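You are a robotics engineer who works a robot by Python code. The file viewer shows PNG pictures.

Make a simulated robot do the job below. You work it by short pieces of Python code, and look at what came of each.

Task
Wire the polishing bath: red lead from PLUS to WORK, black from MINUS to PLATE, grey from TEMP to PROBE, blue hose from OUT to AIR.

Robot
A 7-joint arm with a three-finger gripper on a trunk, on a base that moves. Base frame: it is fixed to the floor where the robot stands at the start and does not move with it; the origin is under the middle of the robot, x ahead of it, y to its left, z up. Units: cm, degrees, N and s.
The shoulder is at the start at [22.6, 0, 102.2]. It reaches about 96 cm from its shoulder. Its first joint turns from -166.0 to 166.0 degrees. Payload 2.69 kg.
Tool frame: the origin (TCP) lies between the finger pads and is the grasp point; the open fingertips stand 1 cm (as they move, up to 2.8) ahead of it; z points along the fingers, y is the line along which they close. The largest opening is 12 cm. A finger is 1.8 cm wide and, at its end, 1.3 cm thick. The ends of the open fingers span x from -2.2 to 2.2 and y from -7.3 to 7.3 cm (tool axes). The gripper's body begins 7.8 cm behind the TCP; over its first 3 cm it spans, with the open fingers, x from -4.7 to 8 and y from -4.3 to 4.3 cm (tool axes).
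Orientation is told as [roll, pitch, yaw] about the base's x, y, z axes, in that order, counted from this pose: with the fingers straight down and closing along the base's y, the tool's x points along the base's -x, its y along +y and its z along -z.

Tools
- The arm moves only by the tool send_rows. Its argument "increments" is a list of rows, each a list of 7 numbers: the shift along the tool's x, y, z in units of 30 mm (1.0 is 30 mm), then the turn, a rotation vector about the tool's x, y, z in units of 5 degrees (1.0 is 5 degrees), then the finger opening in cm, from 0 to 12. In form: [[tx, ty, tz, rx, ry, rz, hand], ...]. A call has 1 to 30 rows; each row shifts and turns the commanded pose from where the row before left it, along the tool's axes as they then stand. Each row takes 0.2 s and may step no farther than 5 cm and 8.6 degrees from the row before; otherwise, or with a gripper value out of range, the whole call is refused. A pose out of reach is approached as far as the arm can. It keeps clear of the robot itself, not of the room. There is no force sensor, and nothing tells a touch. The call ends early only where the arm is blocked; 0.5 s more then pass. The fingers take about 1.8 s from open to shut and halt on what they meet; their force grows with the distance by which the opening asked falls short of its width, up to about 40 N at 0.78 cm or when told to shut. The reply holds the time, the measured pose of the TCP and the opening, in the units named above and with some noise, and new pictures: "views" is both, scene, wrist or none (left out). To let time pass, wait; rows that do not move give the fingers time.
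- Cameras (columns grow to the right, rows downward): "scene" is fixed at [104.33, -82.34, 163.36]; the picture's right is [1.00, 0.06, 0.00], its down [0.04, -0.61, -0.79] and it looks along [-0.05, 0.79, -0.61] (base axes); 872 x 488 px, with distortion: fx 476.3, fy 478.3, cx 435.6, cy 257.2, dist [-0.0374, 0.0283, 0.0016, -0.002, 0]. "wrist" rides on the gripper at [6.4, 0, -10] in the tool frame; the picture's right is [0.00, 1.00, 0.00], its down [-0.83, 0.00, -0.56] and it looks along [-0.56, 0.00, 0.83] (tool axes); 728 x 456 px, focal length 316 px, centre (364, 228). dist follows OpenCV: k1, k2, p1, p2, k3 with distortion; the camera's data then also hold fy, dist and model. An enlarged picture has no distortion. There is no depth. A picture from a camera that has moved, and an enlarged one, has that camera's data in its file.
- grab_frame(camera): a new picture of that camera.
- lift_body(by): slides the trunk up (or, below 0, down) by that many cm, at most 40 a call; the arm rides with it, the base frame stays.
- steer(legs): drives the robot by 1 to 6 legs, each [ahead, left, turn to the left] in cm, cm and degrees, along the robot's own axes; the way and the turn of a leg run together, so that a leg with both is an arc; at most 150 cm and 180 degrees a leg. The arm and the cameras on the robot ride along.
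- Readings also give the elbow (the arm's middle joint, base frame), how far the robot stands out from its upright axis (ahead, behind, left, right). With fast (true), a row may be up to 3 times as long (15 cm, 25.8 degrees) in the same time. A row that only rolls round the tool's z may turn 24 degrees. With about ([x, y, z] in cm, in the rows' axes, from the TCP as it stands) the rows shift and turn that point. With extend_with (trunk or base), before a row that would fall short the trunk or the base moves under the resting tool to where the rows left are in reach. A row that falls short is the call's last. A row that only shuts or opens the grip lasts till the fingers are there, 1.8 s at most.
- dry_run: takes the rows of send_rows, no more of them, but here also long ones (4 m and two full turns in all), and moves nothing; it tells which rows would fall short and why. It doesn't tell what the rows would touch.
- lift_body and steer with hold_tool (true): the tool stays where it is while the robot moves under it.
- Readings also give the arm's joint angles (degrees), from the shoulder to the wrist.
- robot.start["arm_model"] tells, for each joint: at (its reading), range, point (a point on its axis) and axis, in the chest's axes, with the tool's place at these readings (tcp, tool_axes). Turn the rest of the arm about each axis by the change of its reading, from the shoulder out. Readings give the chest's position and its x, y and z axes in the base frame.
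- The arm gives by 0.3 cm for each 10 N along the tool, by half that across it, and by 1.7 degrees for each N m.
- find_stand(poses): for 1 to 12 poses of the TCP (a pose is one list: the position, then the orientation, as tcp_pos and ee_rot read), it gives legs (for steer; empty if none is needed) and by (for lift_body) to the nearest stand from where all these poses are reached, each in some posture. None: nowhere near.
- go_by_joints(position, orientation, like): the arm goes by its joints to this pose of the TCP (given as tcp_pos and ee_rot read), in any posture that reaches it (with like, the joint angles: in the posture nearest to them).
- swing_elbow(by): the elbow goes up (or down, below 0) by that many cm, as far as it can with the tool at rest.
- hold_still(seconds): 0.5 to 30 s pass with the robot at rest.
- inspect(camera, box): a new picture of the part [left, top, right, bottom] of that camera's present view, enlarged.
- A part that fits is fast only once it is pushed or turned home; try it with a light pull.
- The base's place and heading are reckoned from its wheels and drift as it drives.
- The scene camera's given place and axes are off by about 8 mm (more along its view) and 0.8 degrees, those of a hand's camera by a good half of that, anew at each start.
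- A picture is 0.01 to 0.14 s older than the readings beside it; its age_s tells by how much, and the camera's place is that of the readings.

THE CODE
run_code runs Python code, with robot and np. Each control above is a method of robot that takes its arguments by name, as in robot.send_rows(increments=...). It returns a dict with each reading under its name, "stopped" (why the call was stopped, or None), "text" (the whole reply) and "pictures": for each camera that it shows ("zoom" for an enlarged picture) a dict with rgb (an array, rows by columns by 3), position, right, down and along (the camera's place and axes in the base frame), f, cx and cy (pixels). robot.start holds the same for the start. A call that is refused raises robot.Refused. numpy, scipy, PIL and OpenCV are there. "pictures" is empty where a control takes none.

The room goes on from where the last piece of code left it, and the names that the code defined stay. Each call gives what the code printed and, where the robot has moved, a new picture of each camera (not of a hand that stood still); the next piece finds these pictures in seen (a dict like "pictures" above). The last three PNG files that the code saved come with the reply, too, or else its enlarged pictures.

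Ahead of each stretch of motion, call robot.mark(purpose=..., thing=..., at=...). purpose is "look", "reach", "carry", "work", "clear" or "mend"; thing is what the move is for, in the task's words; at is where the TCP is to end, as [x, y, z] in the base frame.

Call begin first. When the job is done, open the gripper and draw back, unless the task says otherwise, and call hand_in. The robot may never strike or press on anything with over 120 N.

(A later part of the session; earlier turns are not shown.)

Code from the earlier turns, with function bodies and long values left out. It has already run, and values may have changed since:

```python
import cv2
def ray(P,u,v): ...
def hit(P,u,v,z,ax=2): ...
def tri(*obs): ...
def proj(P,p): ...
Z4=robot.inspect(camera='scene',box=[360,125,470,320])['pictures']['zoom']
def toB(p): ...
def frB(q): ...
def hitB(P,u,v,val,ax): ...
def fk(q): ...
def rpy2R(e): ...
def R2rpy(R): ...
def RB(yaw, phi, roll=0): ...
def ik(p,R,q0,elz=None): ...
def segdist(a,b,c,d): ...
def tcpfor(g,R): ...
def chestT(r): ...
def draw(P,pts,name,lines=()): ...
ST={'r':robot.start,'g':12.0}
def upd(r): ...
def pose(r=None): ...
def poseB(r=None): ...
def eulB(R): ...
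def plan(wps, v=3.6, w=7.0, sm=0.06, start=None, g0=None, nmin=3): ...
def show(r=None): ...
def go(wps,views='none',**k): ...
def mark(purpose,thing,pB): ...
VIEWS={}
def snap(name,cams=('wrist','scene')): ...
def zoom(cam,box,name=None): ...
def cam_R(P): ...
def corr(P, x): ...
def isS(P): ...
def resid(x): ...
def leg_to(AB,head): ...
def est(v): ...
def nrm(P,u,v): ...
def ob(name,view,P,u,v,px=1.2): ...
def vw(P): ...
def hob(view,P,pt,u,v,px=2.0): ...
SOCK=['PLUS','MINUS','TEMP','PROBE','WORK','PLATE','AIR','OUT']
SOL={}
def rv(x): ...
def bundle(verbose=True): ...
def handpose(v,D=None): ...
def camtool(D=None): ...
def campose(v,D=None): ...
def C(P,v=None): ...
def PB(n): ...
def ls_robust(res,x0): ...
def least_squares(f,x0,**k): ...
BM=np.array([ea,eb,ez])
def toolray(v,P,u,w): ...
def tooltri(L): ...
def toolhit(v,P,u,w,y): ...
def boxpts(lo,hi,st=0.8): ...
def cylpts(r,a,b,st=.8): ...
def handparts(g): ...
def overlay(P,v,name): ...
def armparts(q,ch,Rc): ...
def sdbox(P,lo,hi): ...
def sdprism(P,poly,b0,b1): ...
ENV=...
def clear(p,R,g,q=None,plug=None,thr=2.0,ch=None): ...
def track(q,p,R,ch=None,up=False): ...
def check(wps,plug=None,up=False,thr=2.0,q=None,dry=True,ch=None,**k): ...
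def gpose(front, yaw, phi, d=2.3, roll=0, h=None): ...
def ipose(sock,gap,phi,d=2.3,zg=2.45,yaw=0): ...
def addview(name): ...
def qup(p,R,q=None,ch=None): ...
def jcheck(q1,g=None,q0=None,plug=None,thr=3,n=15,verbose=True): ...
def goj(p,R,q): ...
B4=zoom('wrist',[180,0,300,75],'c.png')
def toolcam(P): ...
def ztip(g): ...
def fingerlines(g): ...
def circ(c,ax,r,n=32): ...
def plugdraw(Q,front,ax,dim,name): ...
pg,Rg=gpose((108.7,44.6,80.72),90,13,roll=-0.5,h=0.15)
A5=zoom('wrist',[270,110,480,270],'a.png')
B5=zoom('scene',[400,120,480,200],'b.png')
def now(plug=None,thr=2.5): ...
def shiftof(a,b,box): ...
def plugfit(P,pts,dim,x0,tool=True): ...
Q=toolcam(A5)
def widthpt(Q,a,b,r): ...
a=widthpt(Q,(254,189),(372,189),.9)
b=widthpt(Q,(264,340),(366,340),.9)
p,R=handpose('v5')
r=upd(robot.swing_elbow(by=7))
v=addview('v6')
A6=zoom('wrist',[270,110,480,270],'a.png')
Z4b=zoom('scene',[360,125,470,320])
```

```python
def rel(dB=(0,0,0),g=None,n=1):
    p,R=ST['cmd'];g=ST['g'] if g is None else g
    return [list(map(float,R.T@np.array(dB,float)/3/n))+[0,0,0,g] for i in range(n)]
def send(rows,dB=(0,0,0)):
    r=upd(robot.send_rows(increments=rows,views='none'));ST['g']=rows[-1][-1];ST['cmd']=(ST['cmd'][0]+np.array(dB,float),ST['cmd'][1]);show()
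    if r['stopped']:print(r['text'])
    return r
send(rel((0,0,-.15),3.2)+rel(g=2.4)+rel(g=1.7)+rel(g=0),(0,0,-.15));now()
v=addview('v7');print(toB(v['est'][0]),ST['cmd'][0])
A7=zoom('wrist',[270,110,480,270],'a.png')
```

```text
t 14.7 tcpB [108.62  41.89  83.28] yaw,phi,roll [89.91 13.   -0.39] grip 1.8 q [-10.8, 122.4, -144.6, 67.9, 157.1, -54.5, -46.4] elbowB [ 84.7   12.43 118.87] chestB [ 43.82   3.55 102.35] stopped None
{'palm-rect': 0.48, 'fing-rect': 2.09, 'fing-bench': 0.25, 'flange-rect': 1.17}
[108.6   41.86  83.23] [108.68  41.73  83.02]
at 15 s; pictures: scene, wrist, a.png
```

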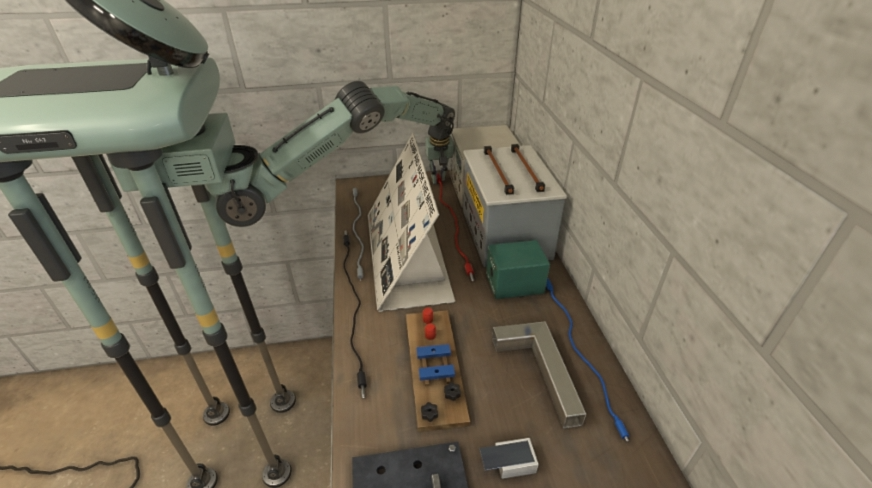

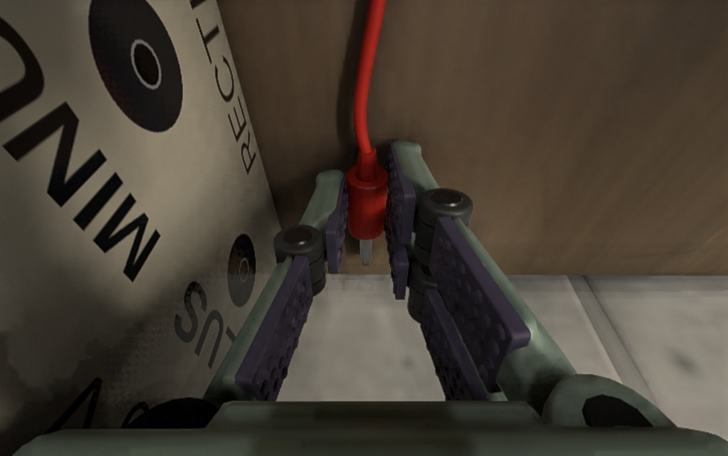

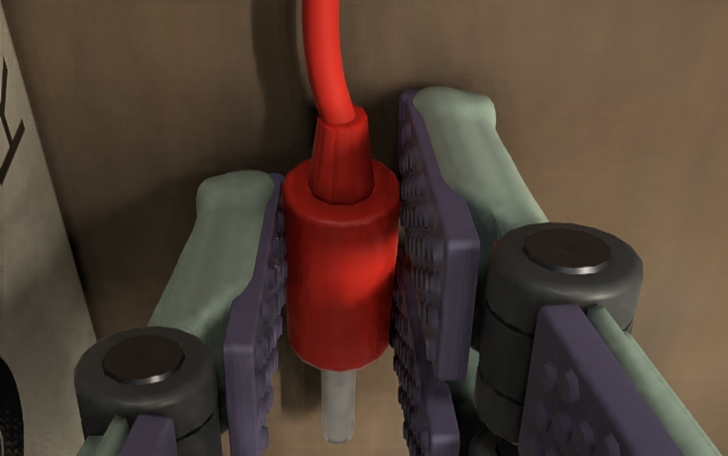

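```python
PIN=[[-5.2,0,1.25],[-4,0,1.5]]
pi0,Ri=ipose(PB('PLUS'),3.65,13,d=2.35);print(pi0)
p0,R0=ST['cmd']
w=[(p0+[-.7,0,2.5],RB(80,13),0),(pi0+[-.2,0,-.2],RB(35,13),0),(pi0,Ri,0)]
ST['g']=1.8
check([(a,b,1.8) for a,b,c in w],plug=PIN,start=ST['cmd'],thr=3);ST['g']=0
mark('carry','red lead to PLUS',pi0+[3.65,0,0])
go(w,start=ST['cmd'],w=7);now(PIN)
v=addview('v8');print(toB(v['est'][0]),ST['cmd'][0],eulB(BM@v['est'][1]))
A8=zoom('wrist',[280,140,460,340],'a.png')
B8=zoom('scene',[415,150,475,195],'b.png')
```

```text
[106.63  42.41  87.3 ]
15 rows; err 0.01 q [ -10.  124. -130.   74.  125.  -64.   68.] elbow [ 83.67  12.64 120.73] {'palm-rect': (0.58, 0), 'fing-rect': (2.18, 0), 'fing-bench': (0.63, 0), 'flange-rect': (1.45, 0), 'pin-rect': (1.42, 14)}
t 18.0 tcpB [106.67  42.46  87.29] yaw,phi,roll [ 0.14 12.9   0.19] grip 1.8 q [-4.7, 116.8, -115.4, 74.0, 111.1, -71.6, 72.9] elbowB [ 86.1   10.33 117.19] chestB [ 43.97   3.68 102.34] stopped None
{'pin-rect': 1.38}
[106.69  42.49  87.33] [106.63  42.41  87.3 ] [ 0.21 12.92  0.11]
at 18 s; pictures: scene, wrist, a.png, b.png
```

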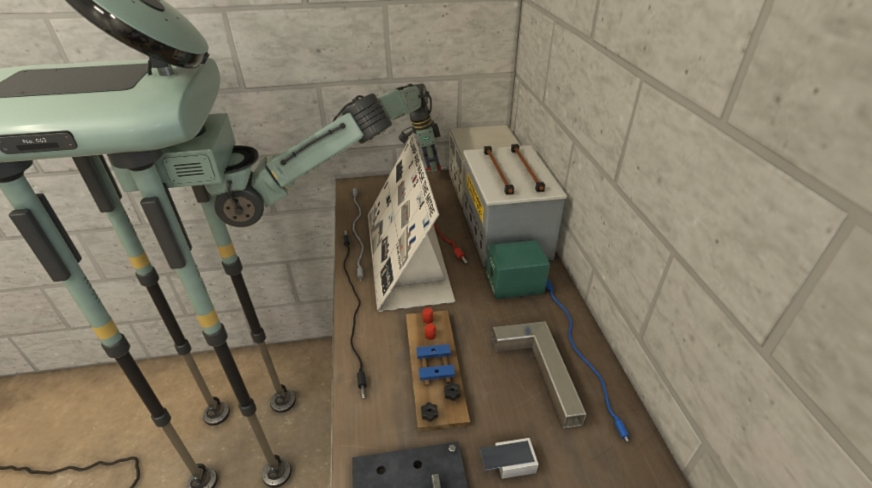

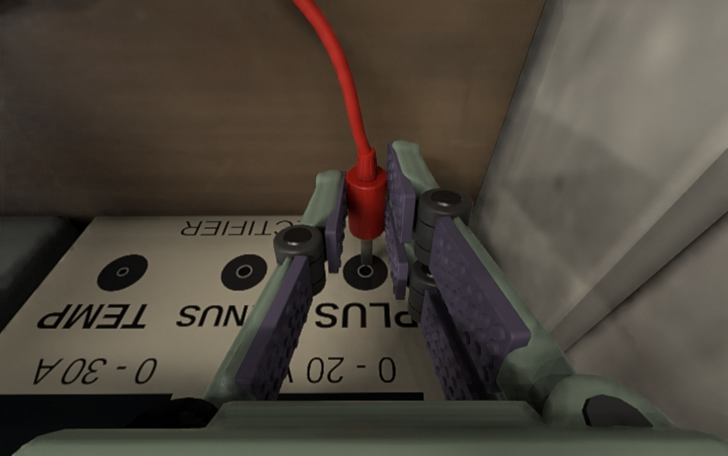

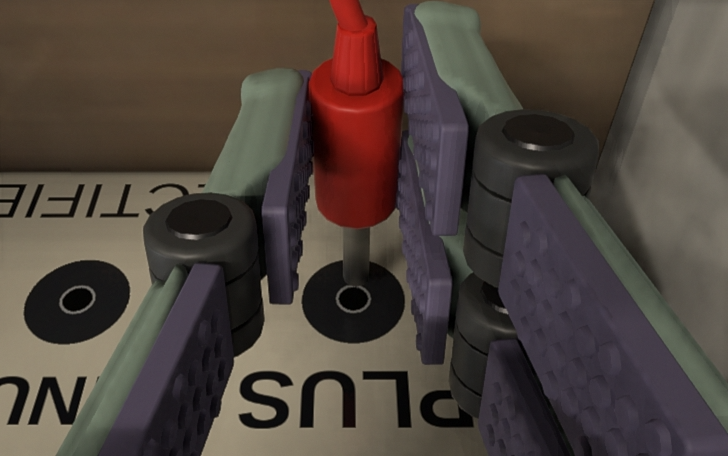

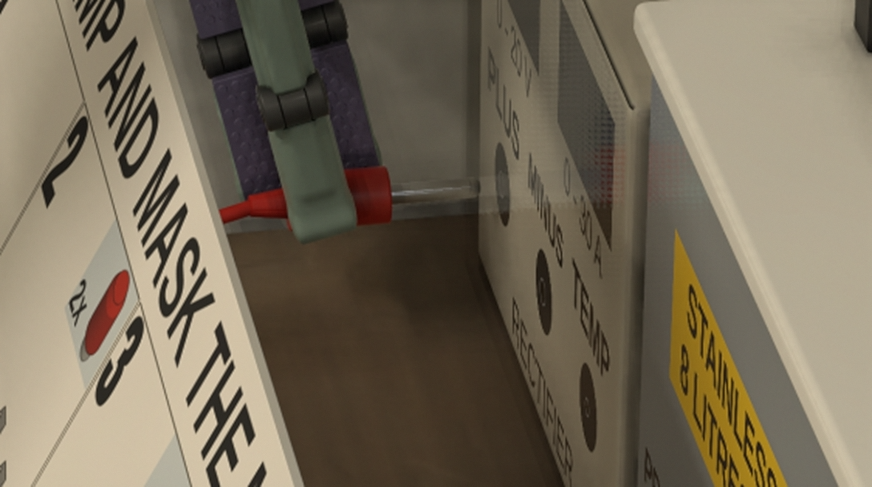

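```python
A8b=zoom('wrist',[328,215,404,291],'a.png')
B8b=zoom('scene',[428,158,462,178],'b.png')
B8c=zoom('scene',[420,200,500,280],'c.png')
```

```text
at 18 s; pictures: a.png, b.png, c.png
```

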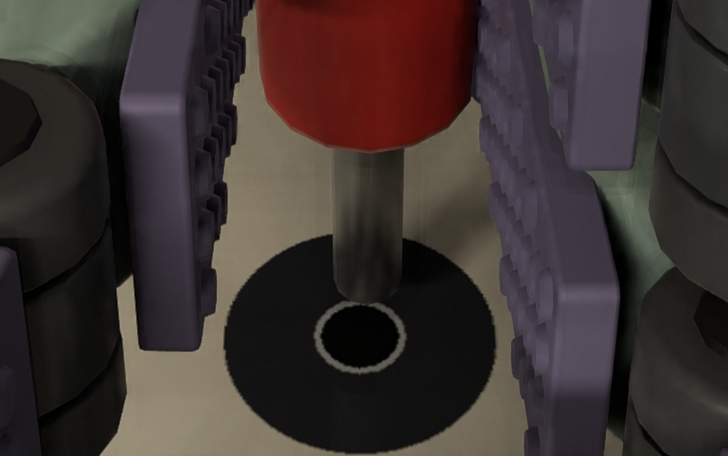

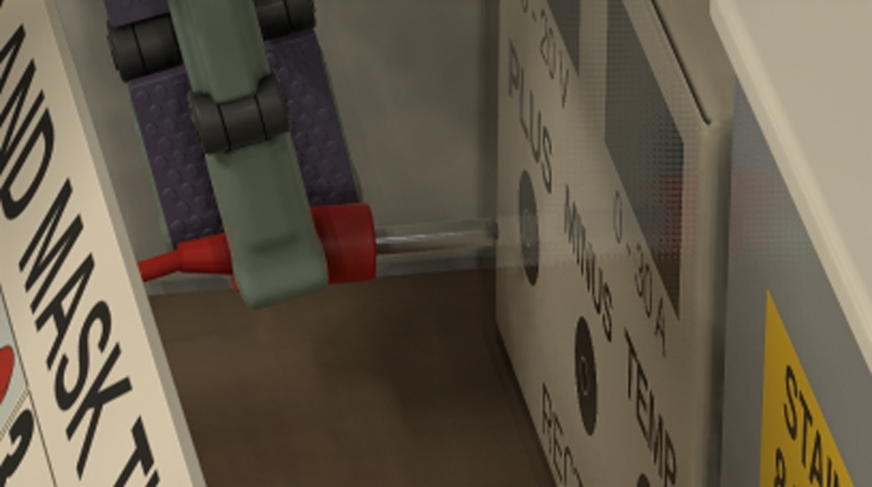

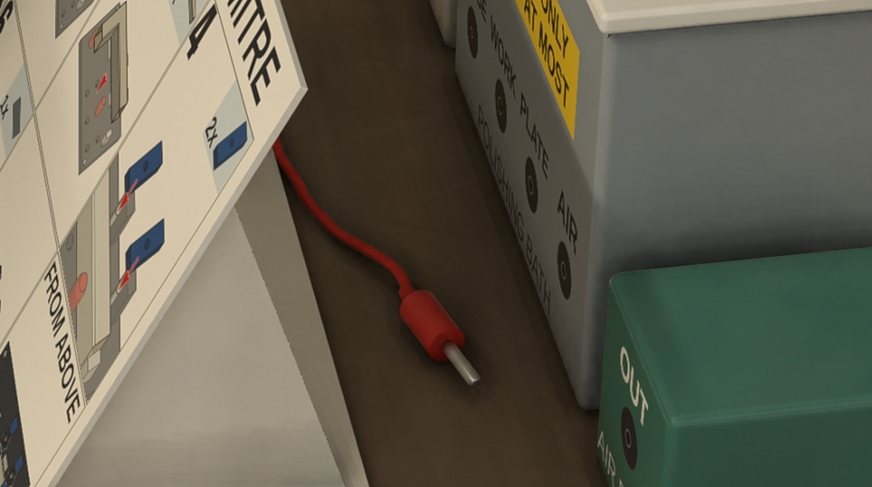

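```python
ob('PLUS','v8',A8b,360,337,1);ob('MINUS','v8',A8,77,300,1);ob('TEMP','v8',VIEWS['v8']['wrist'],122.5,271.5,.6)
bundle()
for n in SOCK:print(n,PB(n))
def meas(A,B,ws,ss,wt,st,wf=None,sf=None,view=None):
    QA=C(A,view);QB=C(B)
    s,e1=tri((QA,*ws),(QB,*ss))
    # shift the scene ray so that the socket closes exactly
    ds=proj(QB,s)-np.array(ss);dw=proj(QA,s)-np.array(ws)
    t,e2=tri((QA,*(np.array(wt)+dw)),(QB,*(np.array(st)+ds)))
    print('socket',toB(s),e1,'tip',toB(t),e2,'socket-tip',toB(s-t))
    p,R=handpose(view or vw(A));print('tip in tool',R.T@(t-p))
    if wf is not None:
        f,e3=tri((QA,*(np.array(wf)+dw)),(QB,*(np.array(sf)+ds)));a=toB(t-f);print('len',np.linalg.norm(a).round(2),'yaw',np.degrees(np.arctan2(a[1],a[0])).round(1),'pitch up',np.degrees(np.arctan2(a[2],a[0])).round(1),e3,'pt in tool',R.T@(f-p))
    return toB(s-t)
d=meas(A8b,B8b,(360,337),(529,227),(367,280),(497,232))
p,R=handpose('v8');Q=toolcam(A8)
f_,e=tri((C(A8),355,27),(C(B8b),181,256));print('relief',toB(f_),e,R.T@(f_-p))
for n,(u,v) in dict(tip=(473,380),f=(450,347),b=(412,303),rel=(404,288)).items():print(n,hitB(C(B8c),u,v,80.85,2))
```

```text
S [-0.79 -0.08  0.58  1.    0.36  1.46] W [-0.11  0.16  0.14 -0.21 -0.09 -0.1 ] [(('st', 0, 1), array([-0.06,  0.25,  0.08]))] rms 0.33 out []
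PLUS [113.12  42.47  84.9 ]
MINUS [113.11  35.48  84.91]
TEMP [113.12  28.48  84.9 ]
PROBE [113.18  17.89  84.88]
WORK [113.18  11.26  84.87]
PLATE [113.21   4.69  84.87]
AIR [113.2   -1.89  84.87]
OUT [113.22 -13.49  84.81]
socket [113.14  42.48  84.9 ] [0.01, 0.01] tip [112.4   42.55  84.79] [0.01, 0.01] socket-tip [ 0.74 -0.07  0.11]
tip in tool [-4.99  0.04  3.71]
relief [105.08  42.45  84.91] [0.01, 0.01] [ 2.11 -0.03  1.95]
tip [108.82  -3.98  80.85]
f [108.28  -1.51  80.85]
b [107.2    1.95  80.85]
rel [107.05   3.12  80.85]
at 18 s; pictures: none, as the robot has not moved
```

```python
TIP=np.array([-4.99,0.03,3.71]);PIN=[TIP,(-3.5,0,3.35)]
def tipmove(dB,dyaw=0,dphi=0,base=None):
    p,R=base or ST['cmd'];t=p+R@TIP
    R2=rv([0,0,dyaw])@R@rv([0,-dphi,0]);return t+np.array(dB,float)-R2@TIP,R2
p1,R1=tipmove((0.62,-0.07,0.11),-0.6,0.7);print(eulB(R1))
go([(p1,R1,0)],start=ST['cmd'],nmin=3)
v=addview('v9');print(toB(v['est'][0]),ST['cmd'][0],eulB(BM@v['est'][1]))
A9=zoom('wrist',[328,215,404,291],'a.png')
B9=zoom('scene',[428,158,462,178],'b.png')
```

```text
[-0.6 13.7 -0. ]
t 19.0 tcpB [107.32  42.42  87.4 ] yaw,phi,roll [-0.4 13.6  0. ] grip 1.8 q [-3.6, 113.7, -110.6, 73.1, 105.8, -74.9, 74.2] elbowB [ 87.12   9.65 115.38] chestB [ 43.99   3.6  102.03] stopped None
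[107.29  42.47  87.35] [107.22  42.4   87.34] [-0.35 13.65  0.01]
at 19 s; pictures: scene, wrist, a.png, b.png
```

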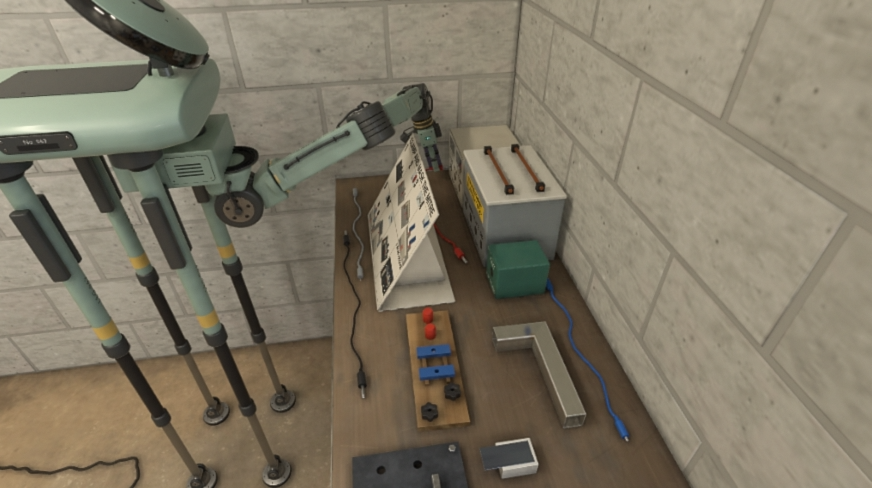

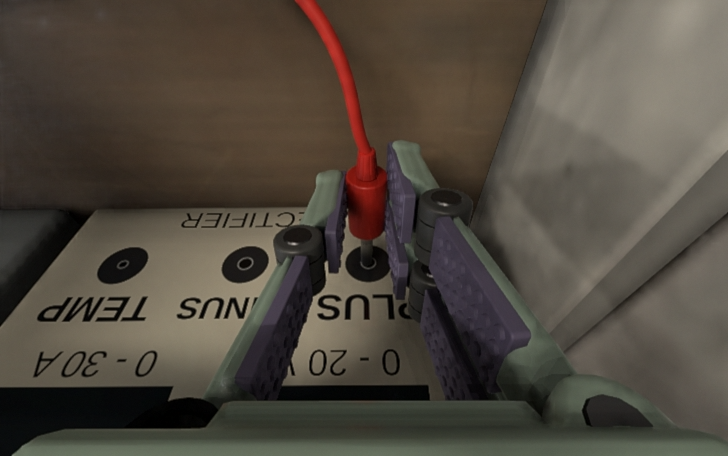

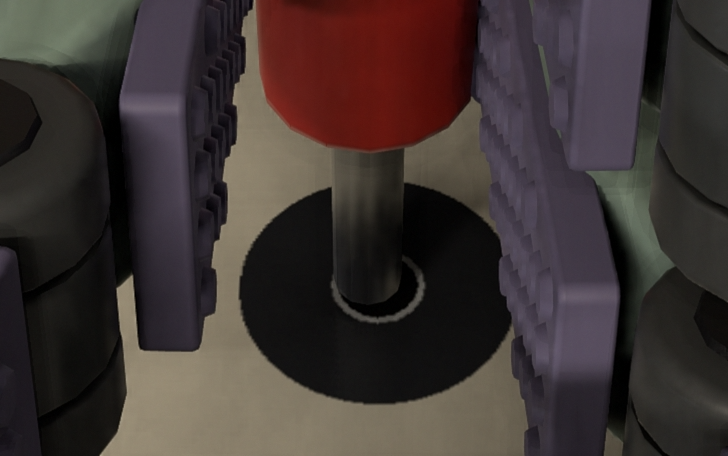

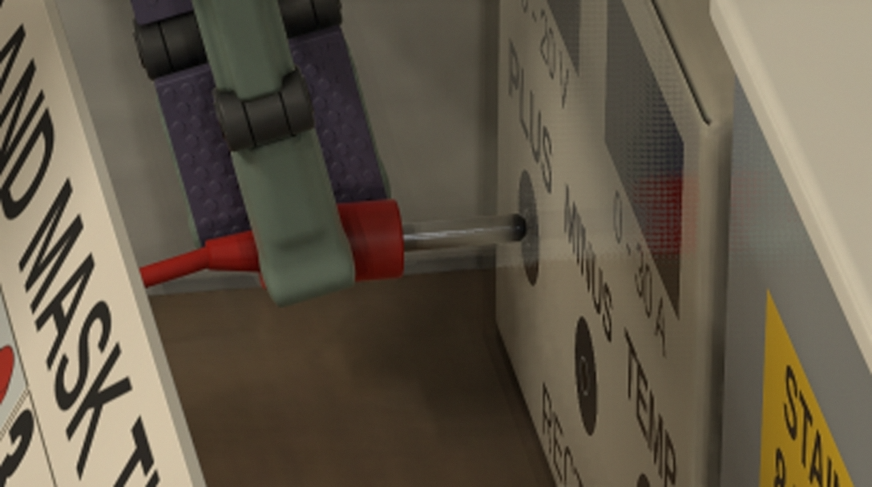

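```python
d=meas(A9,B9,(378,288),(529,227),(367,280),(526,226))
send(rel((0.02,.085,0.0))+rel((.36,0,0)),(.38,.085,0));now(PIN)
v=addview('v10');print(toB(v['est'][0]),ST['cmd'][0],eulB(BM@v['est'][1]))
A10=zoom('wrist',[328,215,404,291],'a.png')
B10=zoom('scene',[428,158,462,178],'b.png')
```

```text
socket [113.17  42.57  84.87] [0.01, 0.01] tip [113.06  42.48  84.91] [0.04, 0.04] socket-tip [ 0.11  0.09 -0.04]
tip in tool [-5.03  0.04  3.73]
t 19.9 tcpB [107.75  42.41  87.3 ] yaw,phi,roll [-0.4 13.6  0. ] grip 1.8 q [-3.1, 111.0, -107.2, 72.1, 102.4, -77.3, 74.3] elbowB [ 87.6    9.75 114.06] chestB [ 43.93   3.47 102.09] stopped None
{'pin-rect': -0.08}
[107.68  42.44  87.22] [107.6   42.48  87.34] [-0.42 13.58 -0.04]
at 20 s; pictures: scene, wrist, a.png, b.png
```

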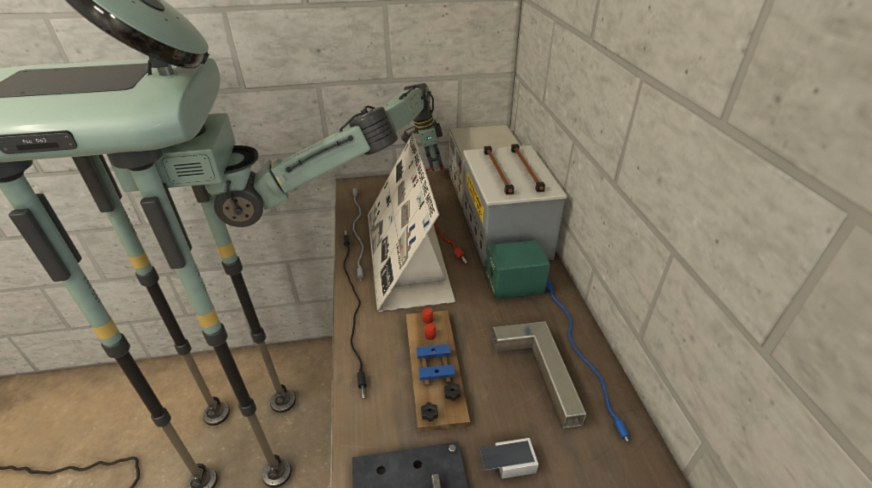

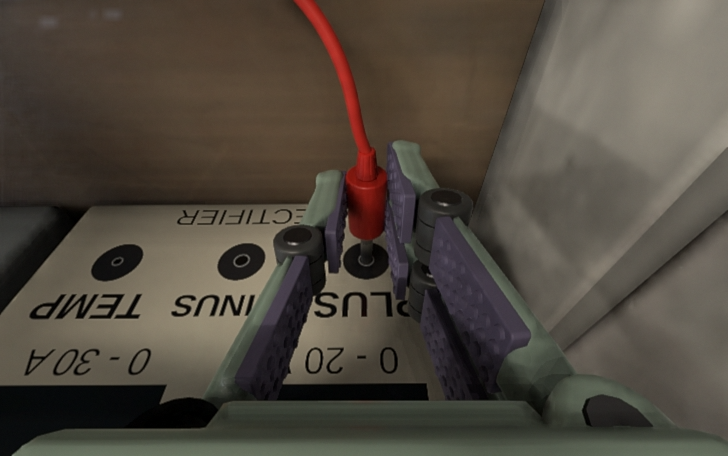

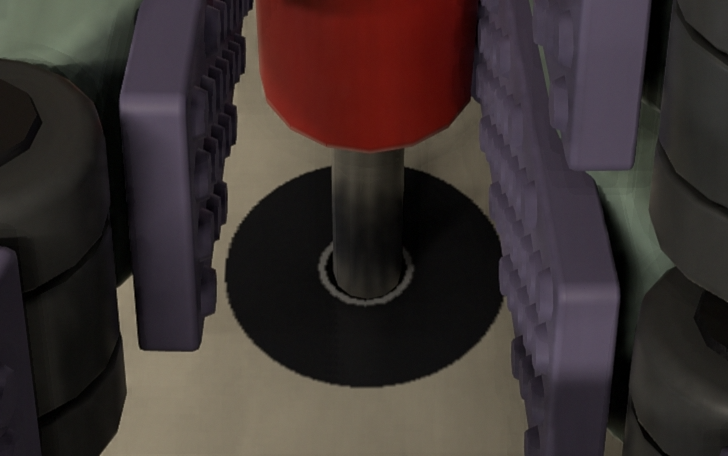

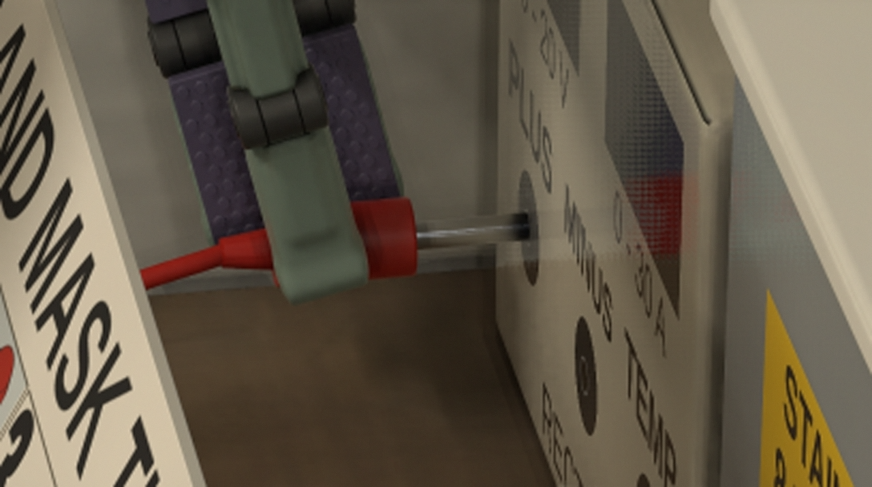

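```python
_track=track
def sink(q,amt=1.7):
    t,Rq,pts,axs,_=fk(q);J=np.vstack([np.cross(axs,t-pts).T,20*axs.T]);n=np.linalg.svd(J)[2][-1]
    if abs(n[2])<.05:return q
    return q+n/n[2]*amt*np.clip((-q[2]-65)/35,0,1)
def track(q,p,R,ch=None,up=False):
    return _track(q if up else sink(q),p,R,ch,up)
ENV['rect']=lambda P:sdbox(P,(113.15,24.3,79.8),(134,46.6,97.2));ENV['bath']=lambda P:sdbox(P,(113.2,-5.8,79.8),(134,22,100.2))
ENV['lid']=lambda P:sdbox(P,(112.85,-6.2,99.2),(134,22.4,100.3));ENV['pump']=lambda P:sdbox(P,(113.2,-18.8,79.8),(126.6,-8.4,89.8));ZT=79.95
p,R=ST['cmd'];check([(p+[2.85,0,0],R,1.8)],start=ST['cmd'],g0=1.8,thr=4,nmin=4)
mark('work','red lead into PLUS',p+[2.85,0,0])
send(rel((.8,0,0))+rel((1.0,0,0))+rel((.7,0,0))+rel((.35,0,0)),(2.85,0,0));now()
v=addview('v11');print(toB(v['est'][0]),ST['cmd'][0],eulB(BM@v['est'][1]))
A11=zoom('wrist',[300,150,430,291],'a.png')
B11=zoom('scene',[428,158,462,178],'b.png')
```

```text
4 rows; err 0.0 q [  -4.  105. -101.   65.   96.  -82.   70.] elbow [ 88.35  10.38 110.97] {'palm-wallL': (3.31, 0), 'box-rect': (0.27, 3), 'fing-rect': (-0.12, 3), 'flange-wallL': (3.97, 0), 'fore-board': (1.7, 3), 'wrist-wallL': (3.69, 3), 'palm-rect': (2.08, 3), 'elbow-board': (2.87, 3)}
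t 21.0 tcpB [110.19  42.55  87.36] yaw,phi,roll [-0.64 13.   -0.19] grip 1.8 q [-5.2, 108.8, -107.1, 64.7, 102.0, -78.9, 69.4] elbowB [ 88.01  10.84 112.83] chestB [ 43.88   3.44 102.1 ] stopped None
{'palm-rect': 2.23, 'box-rect': 0.41, 'fing-rect': 0.16}
[110.13  42.49  87.3 ] [110.45  42.48  87.34] [-0.57 13.02 -0.27]
at 21 s; pictures: scene, wrist, a.png, b.png
```

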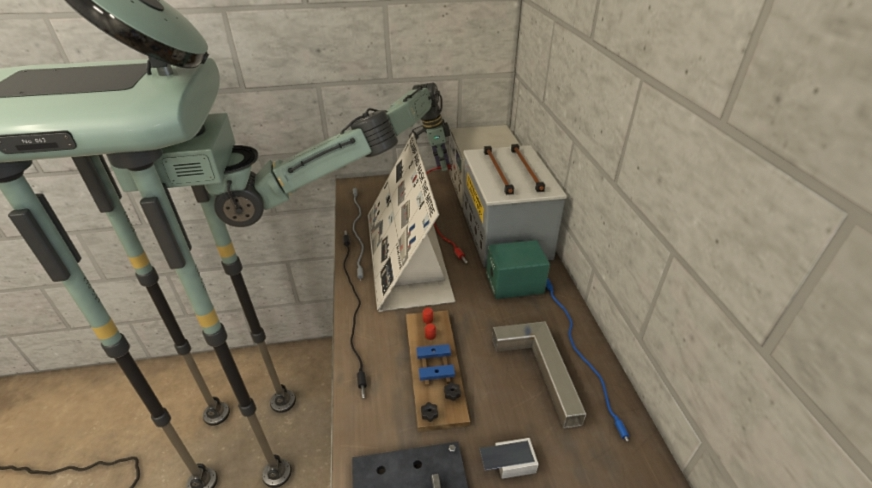

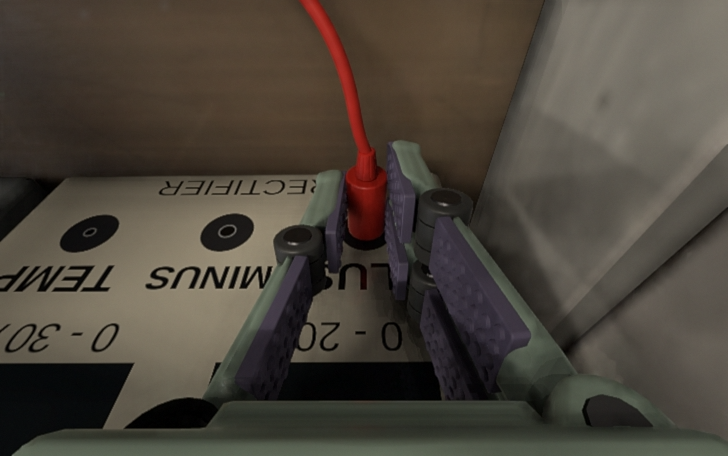

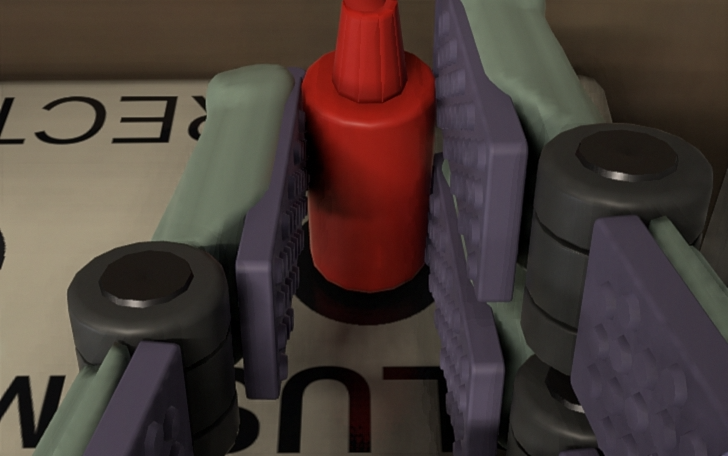

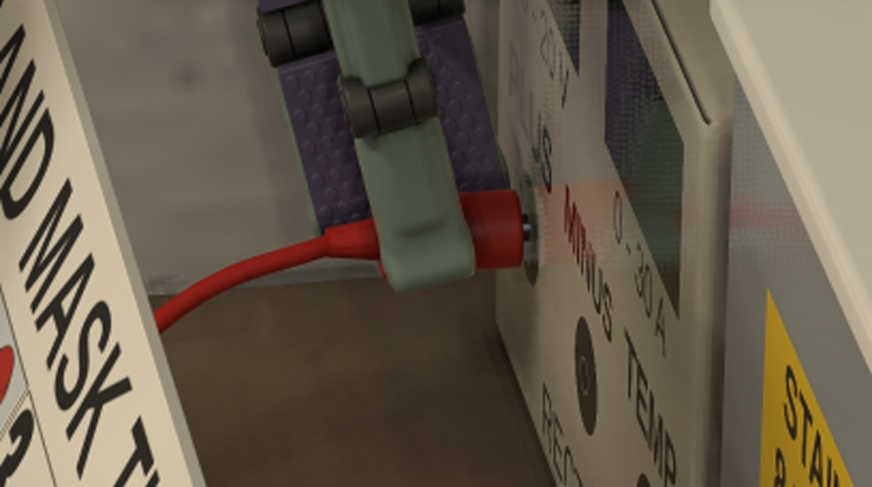

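```python
send(rel((.3,0,0)),(.3,0,0));now()
v=addview('v12');print(toB(v['est'][0]),ST['cmd'][0],eulB(BM@v['est'][1]))
A12=zoom('wrist',[300,150,430,291],'a.png')
B12=zoom('scene',[428,158,462,178],'b.png')
B12b=zoom('scene',[410,115,480,185],'c.png')
```

```text
t 21.4 tcpB [110.25  42.52  87.36] yaw,phi,roll [-0.64 13.   -0.19] grip 1.8 q [-5.3, 108.6, -107.0, 64.1, 102.0, -79.0, 69.0] elbowB [ 87.76  11.07 112.74] chestB [ 43.88   3.44 102.1 ] stopped None
{'palm-rect': 2.17, 'box-rect': 0.35, 'fing-rect': 0.11}
[110.33  42.45  87.31] [110.75  42.48  87.34] [-0.56 13.01 -0.22]
at 21 s; pictures: scene, wrist, a.png, b.png, c.png
```

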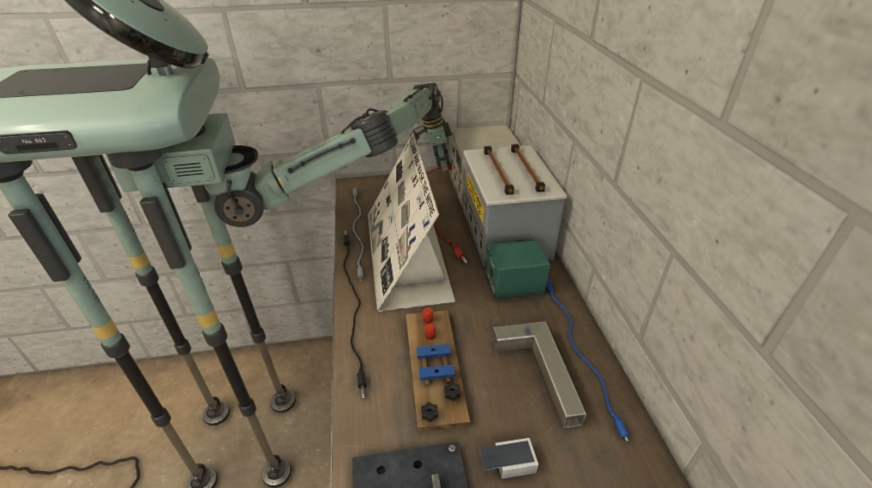

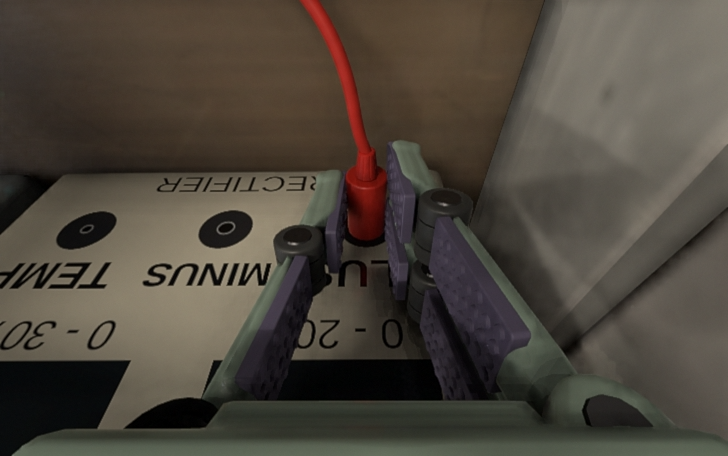

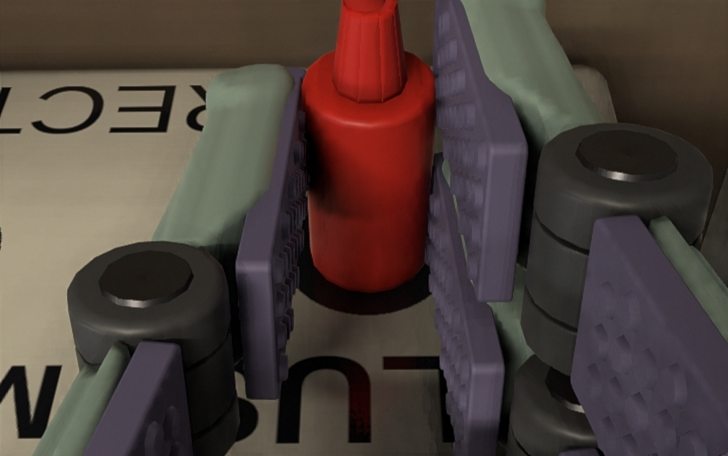

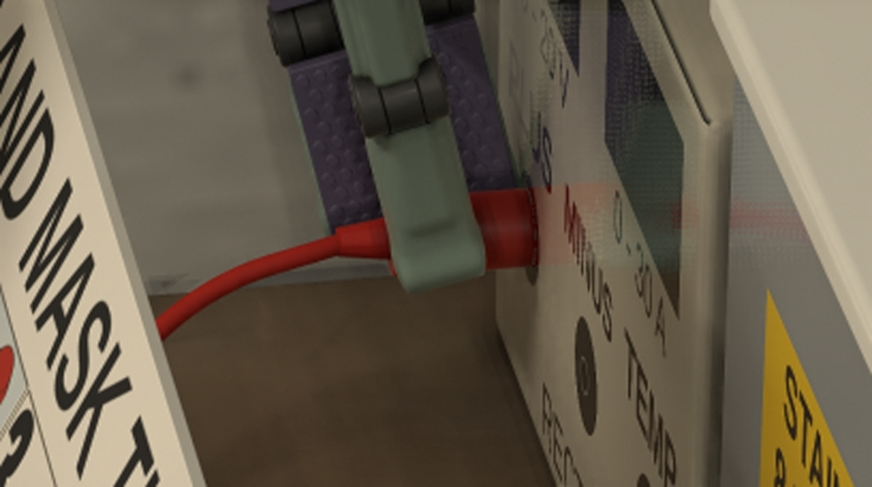

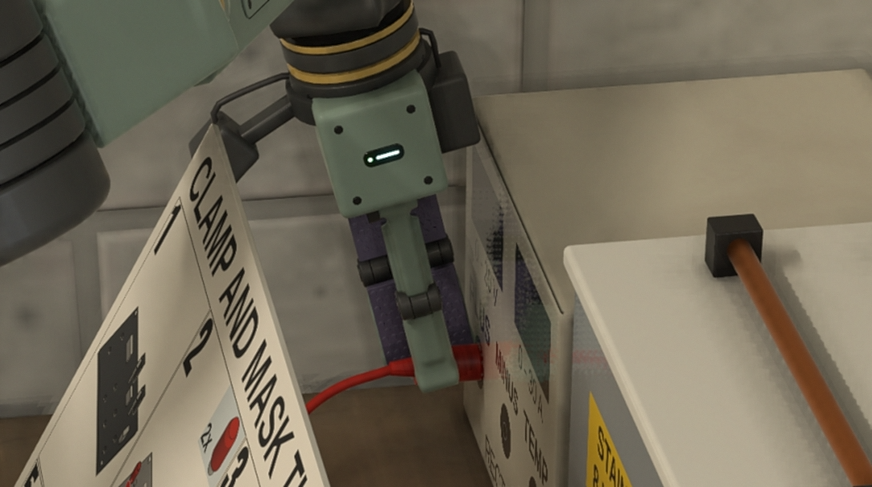

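```python
send(rel((.18,0,0)),(.18,0,0))
v=addview('v13');print(toB(v['est'][0]),ST['cmd'][0])
B13=zoom('scene',[428,158,462,178],'a.png');A13=zoom('wrist',[300,150,430,291])
print('push: plug',shiftof(B12,B13,(335,215,400,275)),'hand',shiftof(B12,B13,(270,20,470,150)),'panel in wrist',shiftof(A12,A13,(0,70,160,160)))
send(rel((-.35,0,0))+rel((-.35,0,0)),(-.7,0,0))
v=addview('v14');print(toB(v['est'][0]),ST['cmd'][0],eulB(BM@v['est'][1]))
B14=zoom('scene',[428,158,462,178],'b.png');A14=zoom('wrist',[300,150,430,291],'c.png')
print('pull: plug',shiftof(B13,B14,(335,215,400,275)),'hand',shiftof(B13,B14,(270,20,470,150)),'panel in wrist',shiftof(A13,A14,(0,70,160,160)))
```

```text
t 21.8 tcpB [110.27  42.51  87.38] yaw,phi,roll [-0.54 12.7  -0.2 ] grip 1.8 q [-5.4, 108.5, -107.0, 63.7, 102.1, -79.3, 68.6] elbowB [ 87.76  11.07 112.74] chestB [ 43.82   3.59 102.21] stopped None
[110.29  42.51  87.34] [110.93  42.48  87.34]
push: plug [ 0.27 -0.36] hand [0.69 0.03] panel in wrist [ 0.44 -0.75]
t 22.5 tcpB [110.24  42.49  87.34] yaw,phi,roll [-0.5 13.4  0. ] grip 1.8 q [-4.8, 108.7, -106.7, 65.0, 101.5, -78.6, 69.4] elbowB [ 88.03  10.9  112.91] chestB [ 43.99   3.56 102.27] stopped None
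[110.3   42.46  87.32] [110.23  42.48  87.34] [-0.39 13.39  0.01]
pull: plug [-0.02  1.25] hand [-1.36  1.21] panel in wrist [-1.4  -0.46]
at 23 s; pictures: scene, wrist, a.png, b.png, c.png
```

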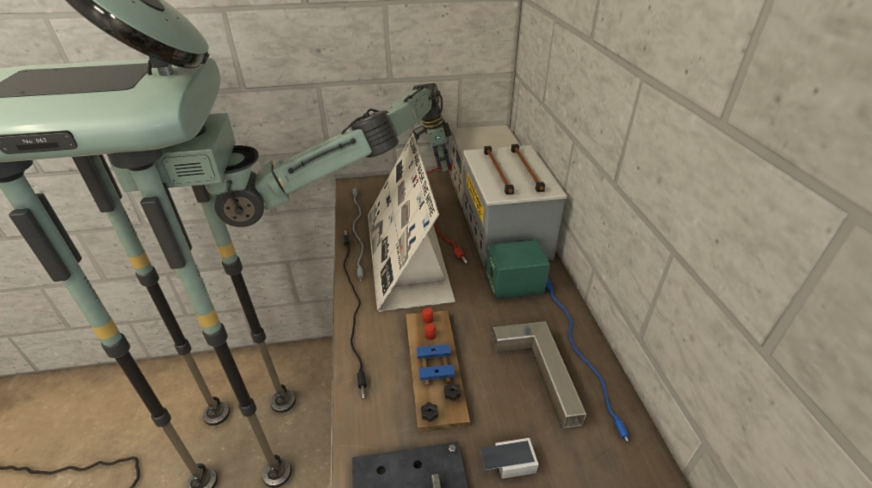

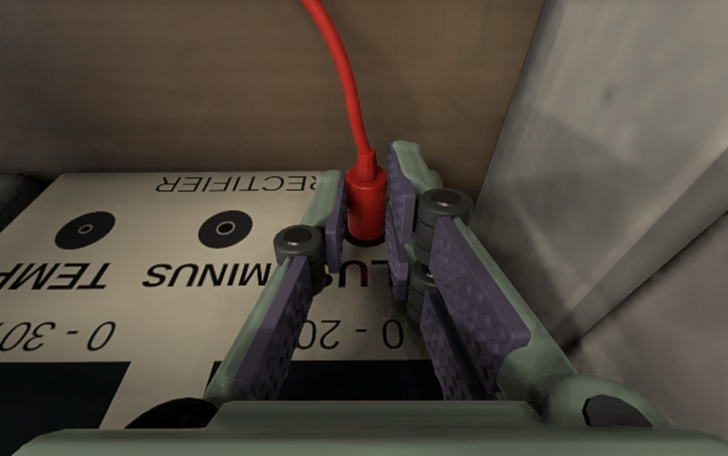

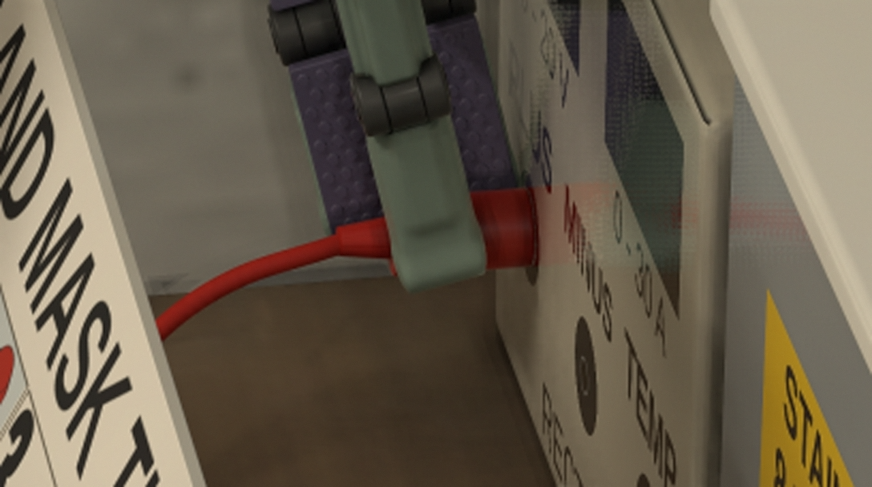

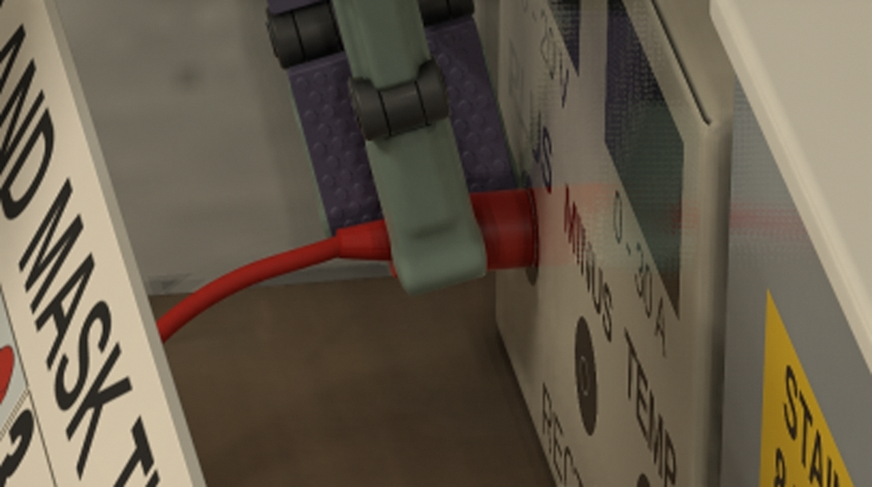

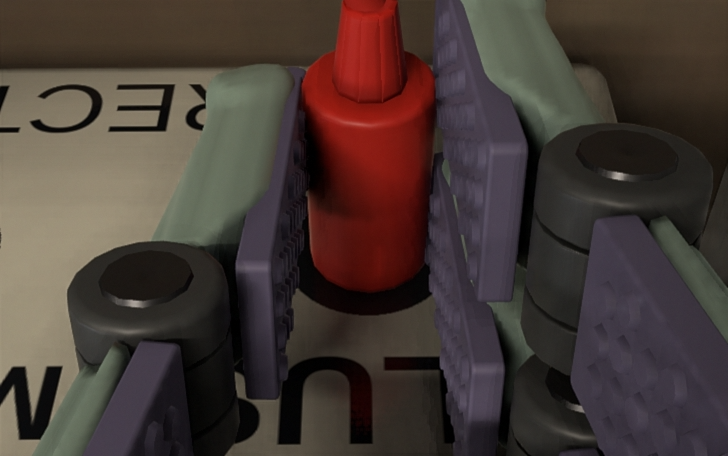

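```python
send(rel((-.14,0,0)),(-.14,0,0))
v=addview('v15');print(toB(v['est'][0]),ST['cmd'][0],eulB(BM@v['est'][1]))
B15=zoom('scene',[428,158,462,178],'a.png');A15=zoom('wrist',[300,150,430,291])
print('pull: plug',shiftof(B13,B15,(335,215,400,275)),'hand',shiftof(B13,B15,(270,20,470,150)),'panel in wrist',shiftof(A13,A15,(0,70,160,160)))
B15b=zoom('scene',[400,170,520,300],'b.png')
```

```text
t 22.9 tcpB [110.23  42.48  87.31] yaw,phi,roll [-0.58 13.7   0.1 ] grip 1.8 q [-4.7, 108.8, -106.8, 65.5, 101.2, -78.4, 69.7] elbowB [ 87.86  10.72 112.89] chestB [ 44.     3.57 102.27] stopped None
[110.29  42.48  87.33] [110.09  42.48  87.34] [-0.41 13.72  0.03]
pull: plug [-0.2   1.57] hand [-4.14  0.69] panel in wrist [-1.57 -0.57]
at 23 s; pictures: scene, wrist, a.png, b.png
```

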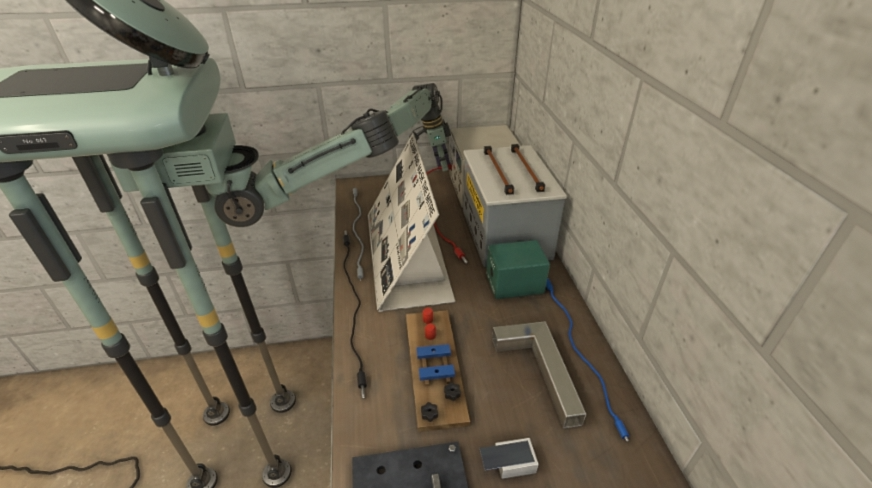

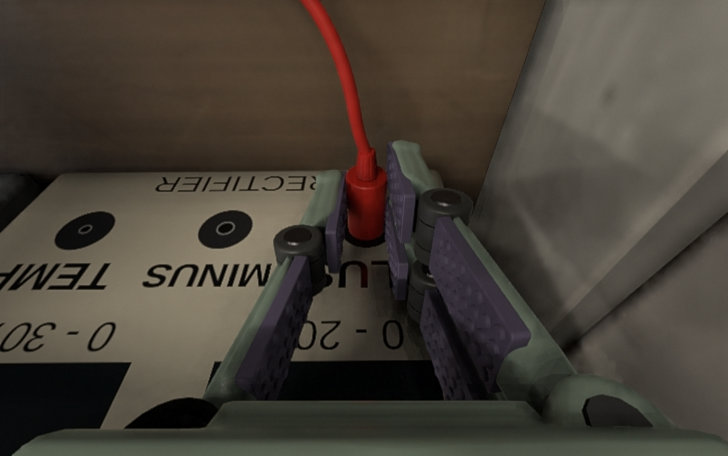

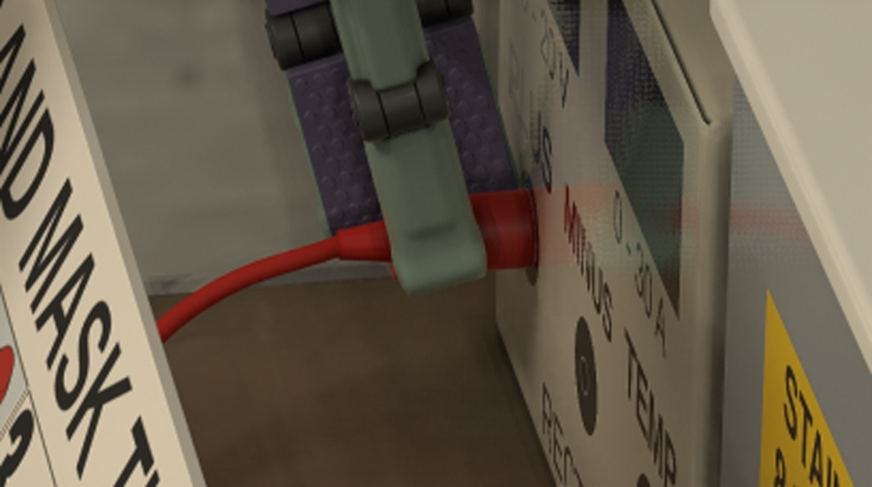

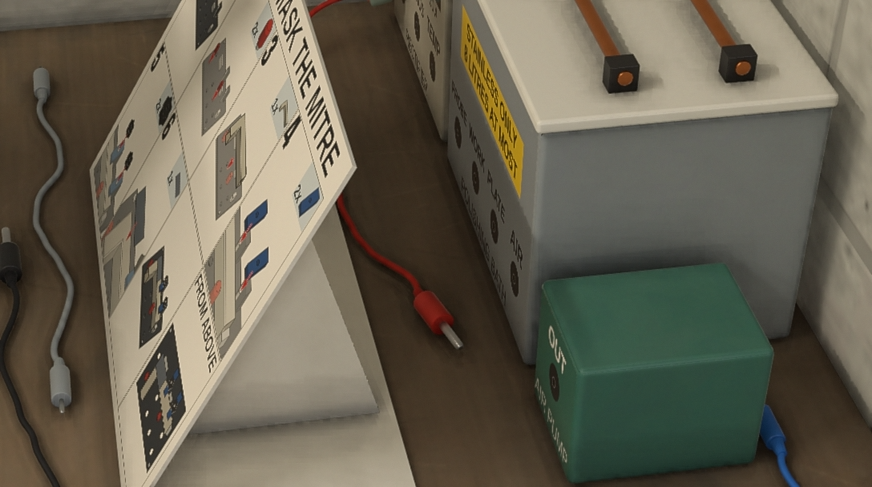

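```python
R1z=zoom('scene',[440,235,490,275],'a.png')
for n,(u,v) in dict(tip=(459,346),f=(444,325),b=(421,298)).items():print(n,hitB(C(B15b),u,v,80.85,2))
def chest_at(shB,z=102.18,head=1.2):
    Rz=rv([0,0,12+head]);return frB([shB[0],shB[1],z])-Rz@np.array([10,0,0]),Rz
print(toB(chestT(ST['r'])[0]+chestT(ST['r'])[1]@[10,0,0]))
qs=np.array([43.,124,-122,92,116,-70,125])
for sh,z in[((54,3.7),102.18),((54,3.7),103.5),((54,-8),102.18),((54,-8),103.5),((58,-8),103.5),((58,-20),103.5)]:
    ch=chest_at(sh,z)
    for yaw,roll,dA in[(-75,-3,.3),(-85,-3,.5)]:
        p,R=gpose((108.3,-1.5,80.85),-75,12,h=0.05);R=RB(yaw,12,roll);p=p+[dA,0,0]
        q=qup(p,R,qs,ch);print(sh,z,yaw,roll,q.round(),clear(p,R,4.2,q,thr=2.2,ch=ch))
```

```text
tip [108.88  -3.93  80.85]
f [108.29  -1.37  80.85]
b [107.24   2.08  80.85]
[ 54.     3.78 102.27]
(54, 3.7) 102.18 -75 -3 [  38.  124. -120.   95.  116.  -71.  118.] {'palm-bath': 0.48, 'palm-lid': 2.02, 'fing-bath': 0.96, 'fing-bench': -0.08, 'flange-bath': 1.69, 'flange-lid': 1.35, 'fore-board': 0.35}
(54, 3.7) 102.18 -85 -3 [  36.  124. -122.   92.  119.  -72.  126.] {'palm-bath': 0.09, 'palm-lid': 2.02, 'fing-bath': 0.76, 'fing-bench': -0.08, 'flange-bath': 0.88, 'flange-lid': 0.53, 'fore-board': 0.89}
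(54, 3.7) 103.5 -75 -3 [  37.  124. -123.   95.  116.  -69.  118.] {'palm-bath': 0.48, 'palm-lid': 2.02, 'fing-bath': 0.96, 'fing-bench': -0.08, 'flange-bath': 1.69, 'flange-lid': 1.35, 'fore-board': 0.62}
(54, 3.7) 103.5 -85 -3 [  35.  124. -124.   92.  119.  -70.  126.] {'palm-bath': 0.09, 'palm-lid': 2.02, 'fing-bath': 0.76, 'fing-bench': -0.08, 'flange-bath': 0.88, 'flange-lid': 0.53, 'fore-board': 1.18}
(54, -8) 102.18 -75 -3 [  23.  124. -123.   90.  120.  -72.  127.] {'palm-bath': 0.48, 'palm-lid': 2.02, 'fing-bath': 0.96, 'fing-bench': -0.08, 'flange-bath': 1.69, 'flange-lid': 1.35, 'fore-board': 0.79}
(54, -8) 102.18 -85 -3 [  21.  124. -125.   88.  123.  -73.  134.] {'palm-bath': 0.09, 'palm-lid': 2.02, 'fing-bath': 0.76, 'fing-bench': -0.08, 'flange-bath': 0.88, 'flange-lid': 0.53, 'fore-board': 1.32}
(54, -8) 103.5 -75 -3 [  22.  124. -126.   91.  121.  -70.  127.] {'palm-bath': 0.48, 'palm-lid': 2.02, 'fing-bath': 0.96, 'fing-bench': -0.08, 'flange-bath': 1.69, 'flange-lid': 1.35, 'fore-board': 1.03}
(54, -8) 103.5 -85 -3 [  20.  124. -128.   88.  124.  -71.  134.] {'palm-bath': 0.09, 'palm-lid': 2.02, 'fing-bath': 0.76, 'fing-bench': -0.08, 'flange-bath': 0.88, 'flange-lid': 0.53, 'fore-board': 1.61}
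(58, -8) 103.5 -75 -3 [  27.  124. -119.  100.  116.  -71.  133.] {'palm-bath': 0.48, 'palm-lid': 2.02, 'fing-bath': 0.96, 'fing-bench': -0.08, 'flange-bath': 1.69, 'flange-lid': 1.35, 'fore-board': 1.52}
(58, -8) 103.5 -85 -3 [  26.  124. -121.   97.  119.  -72.  141.] {'palm-bath': 0.09, 'palm-lid': 2.02, 'fing-bath': 0.76, 'fing-bench': -0.08, 'flange-bath': 0.88, 'flange-lid': 0.53, 'fore-board': 2.12}
(58, -20) 103.5 -75 -3 [   7.  124. -127.   89.  124.  -71.  137.] {'palm-bath': 0.48, 'palm-lid': 2.02, 'fing-bath': 0.96, 'fing-bench': -0.08, 'flange-bath': 1.69, 'flange-lid': 1.35, 'fore-board': 1.87}
(58, -20) 103.5 -85 -3 [   6.  124. -129.   87.  127.  -72.  144.] {'palm-bath': 0.09, 'palm-lid': 2.02, 'fing-bath': 0.76, 'fing-bench': -0.08, 'flange-bath': 0.88, 'flange-lid': 0.53}
at 23 s; pictures: a.png
```

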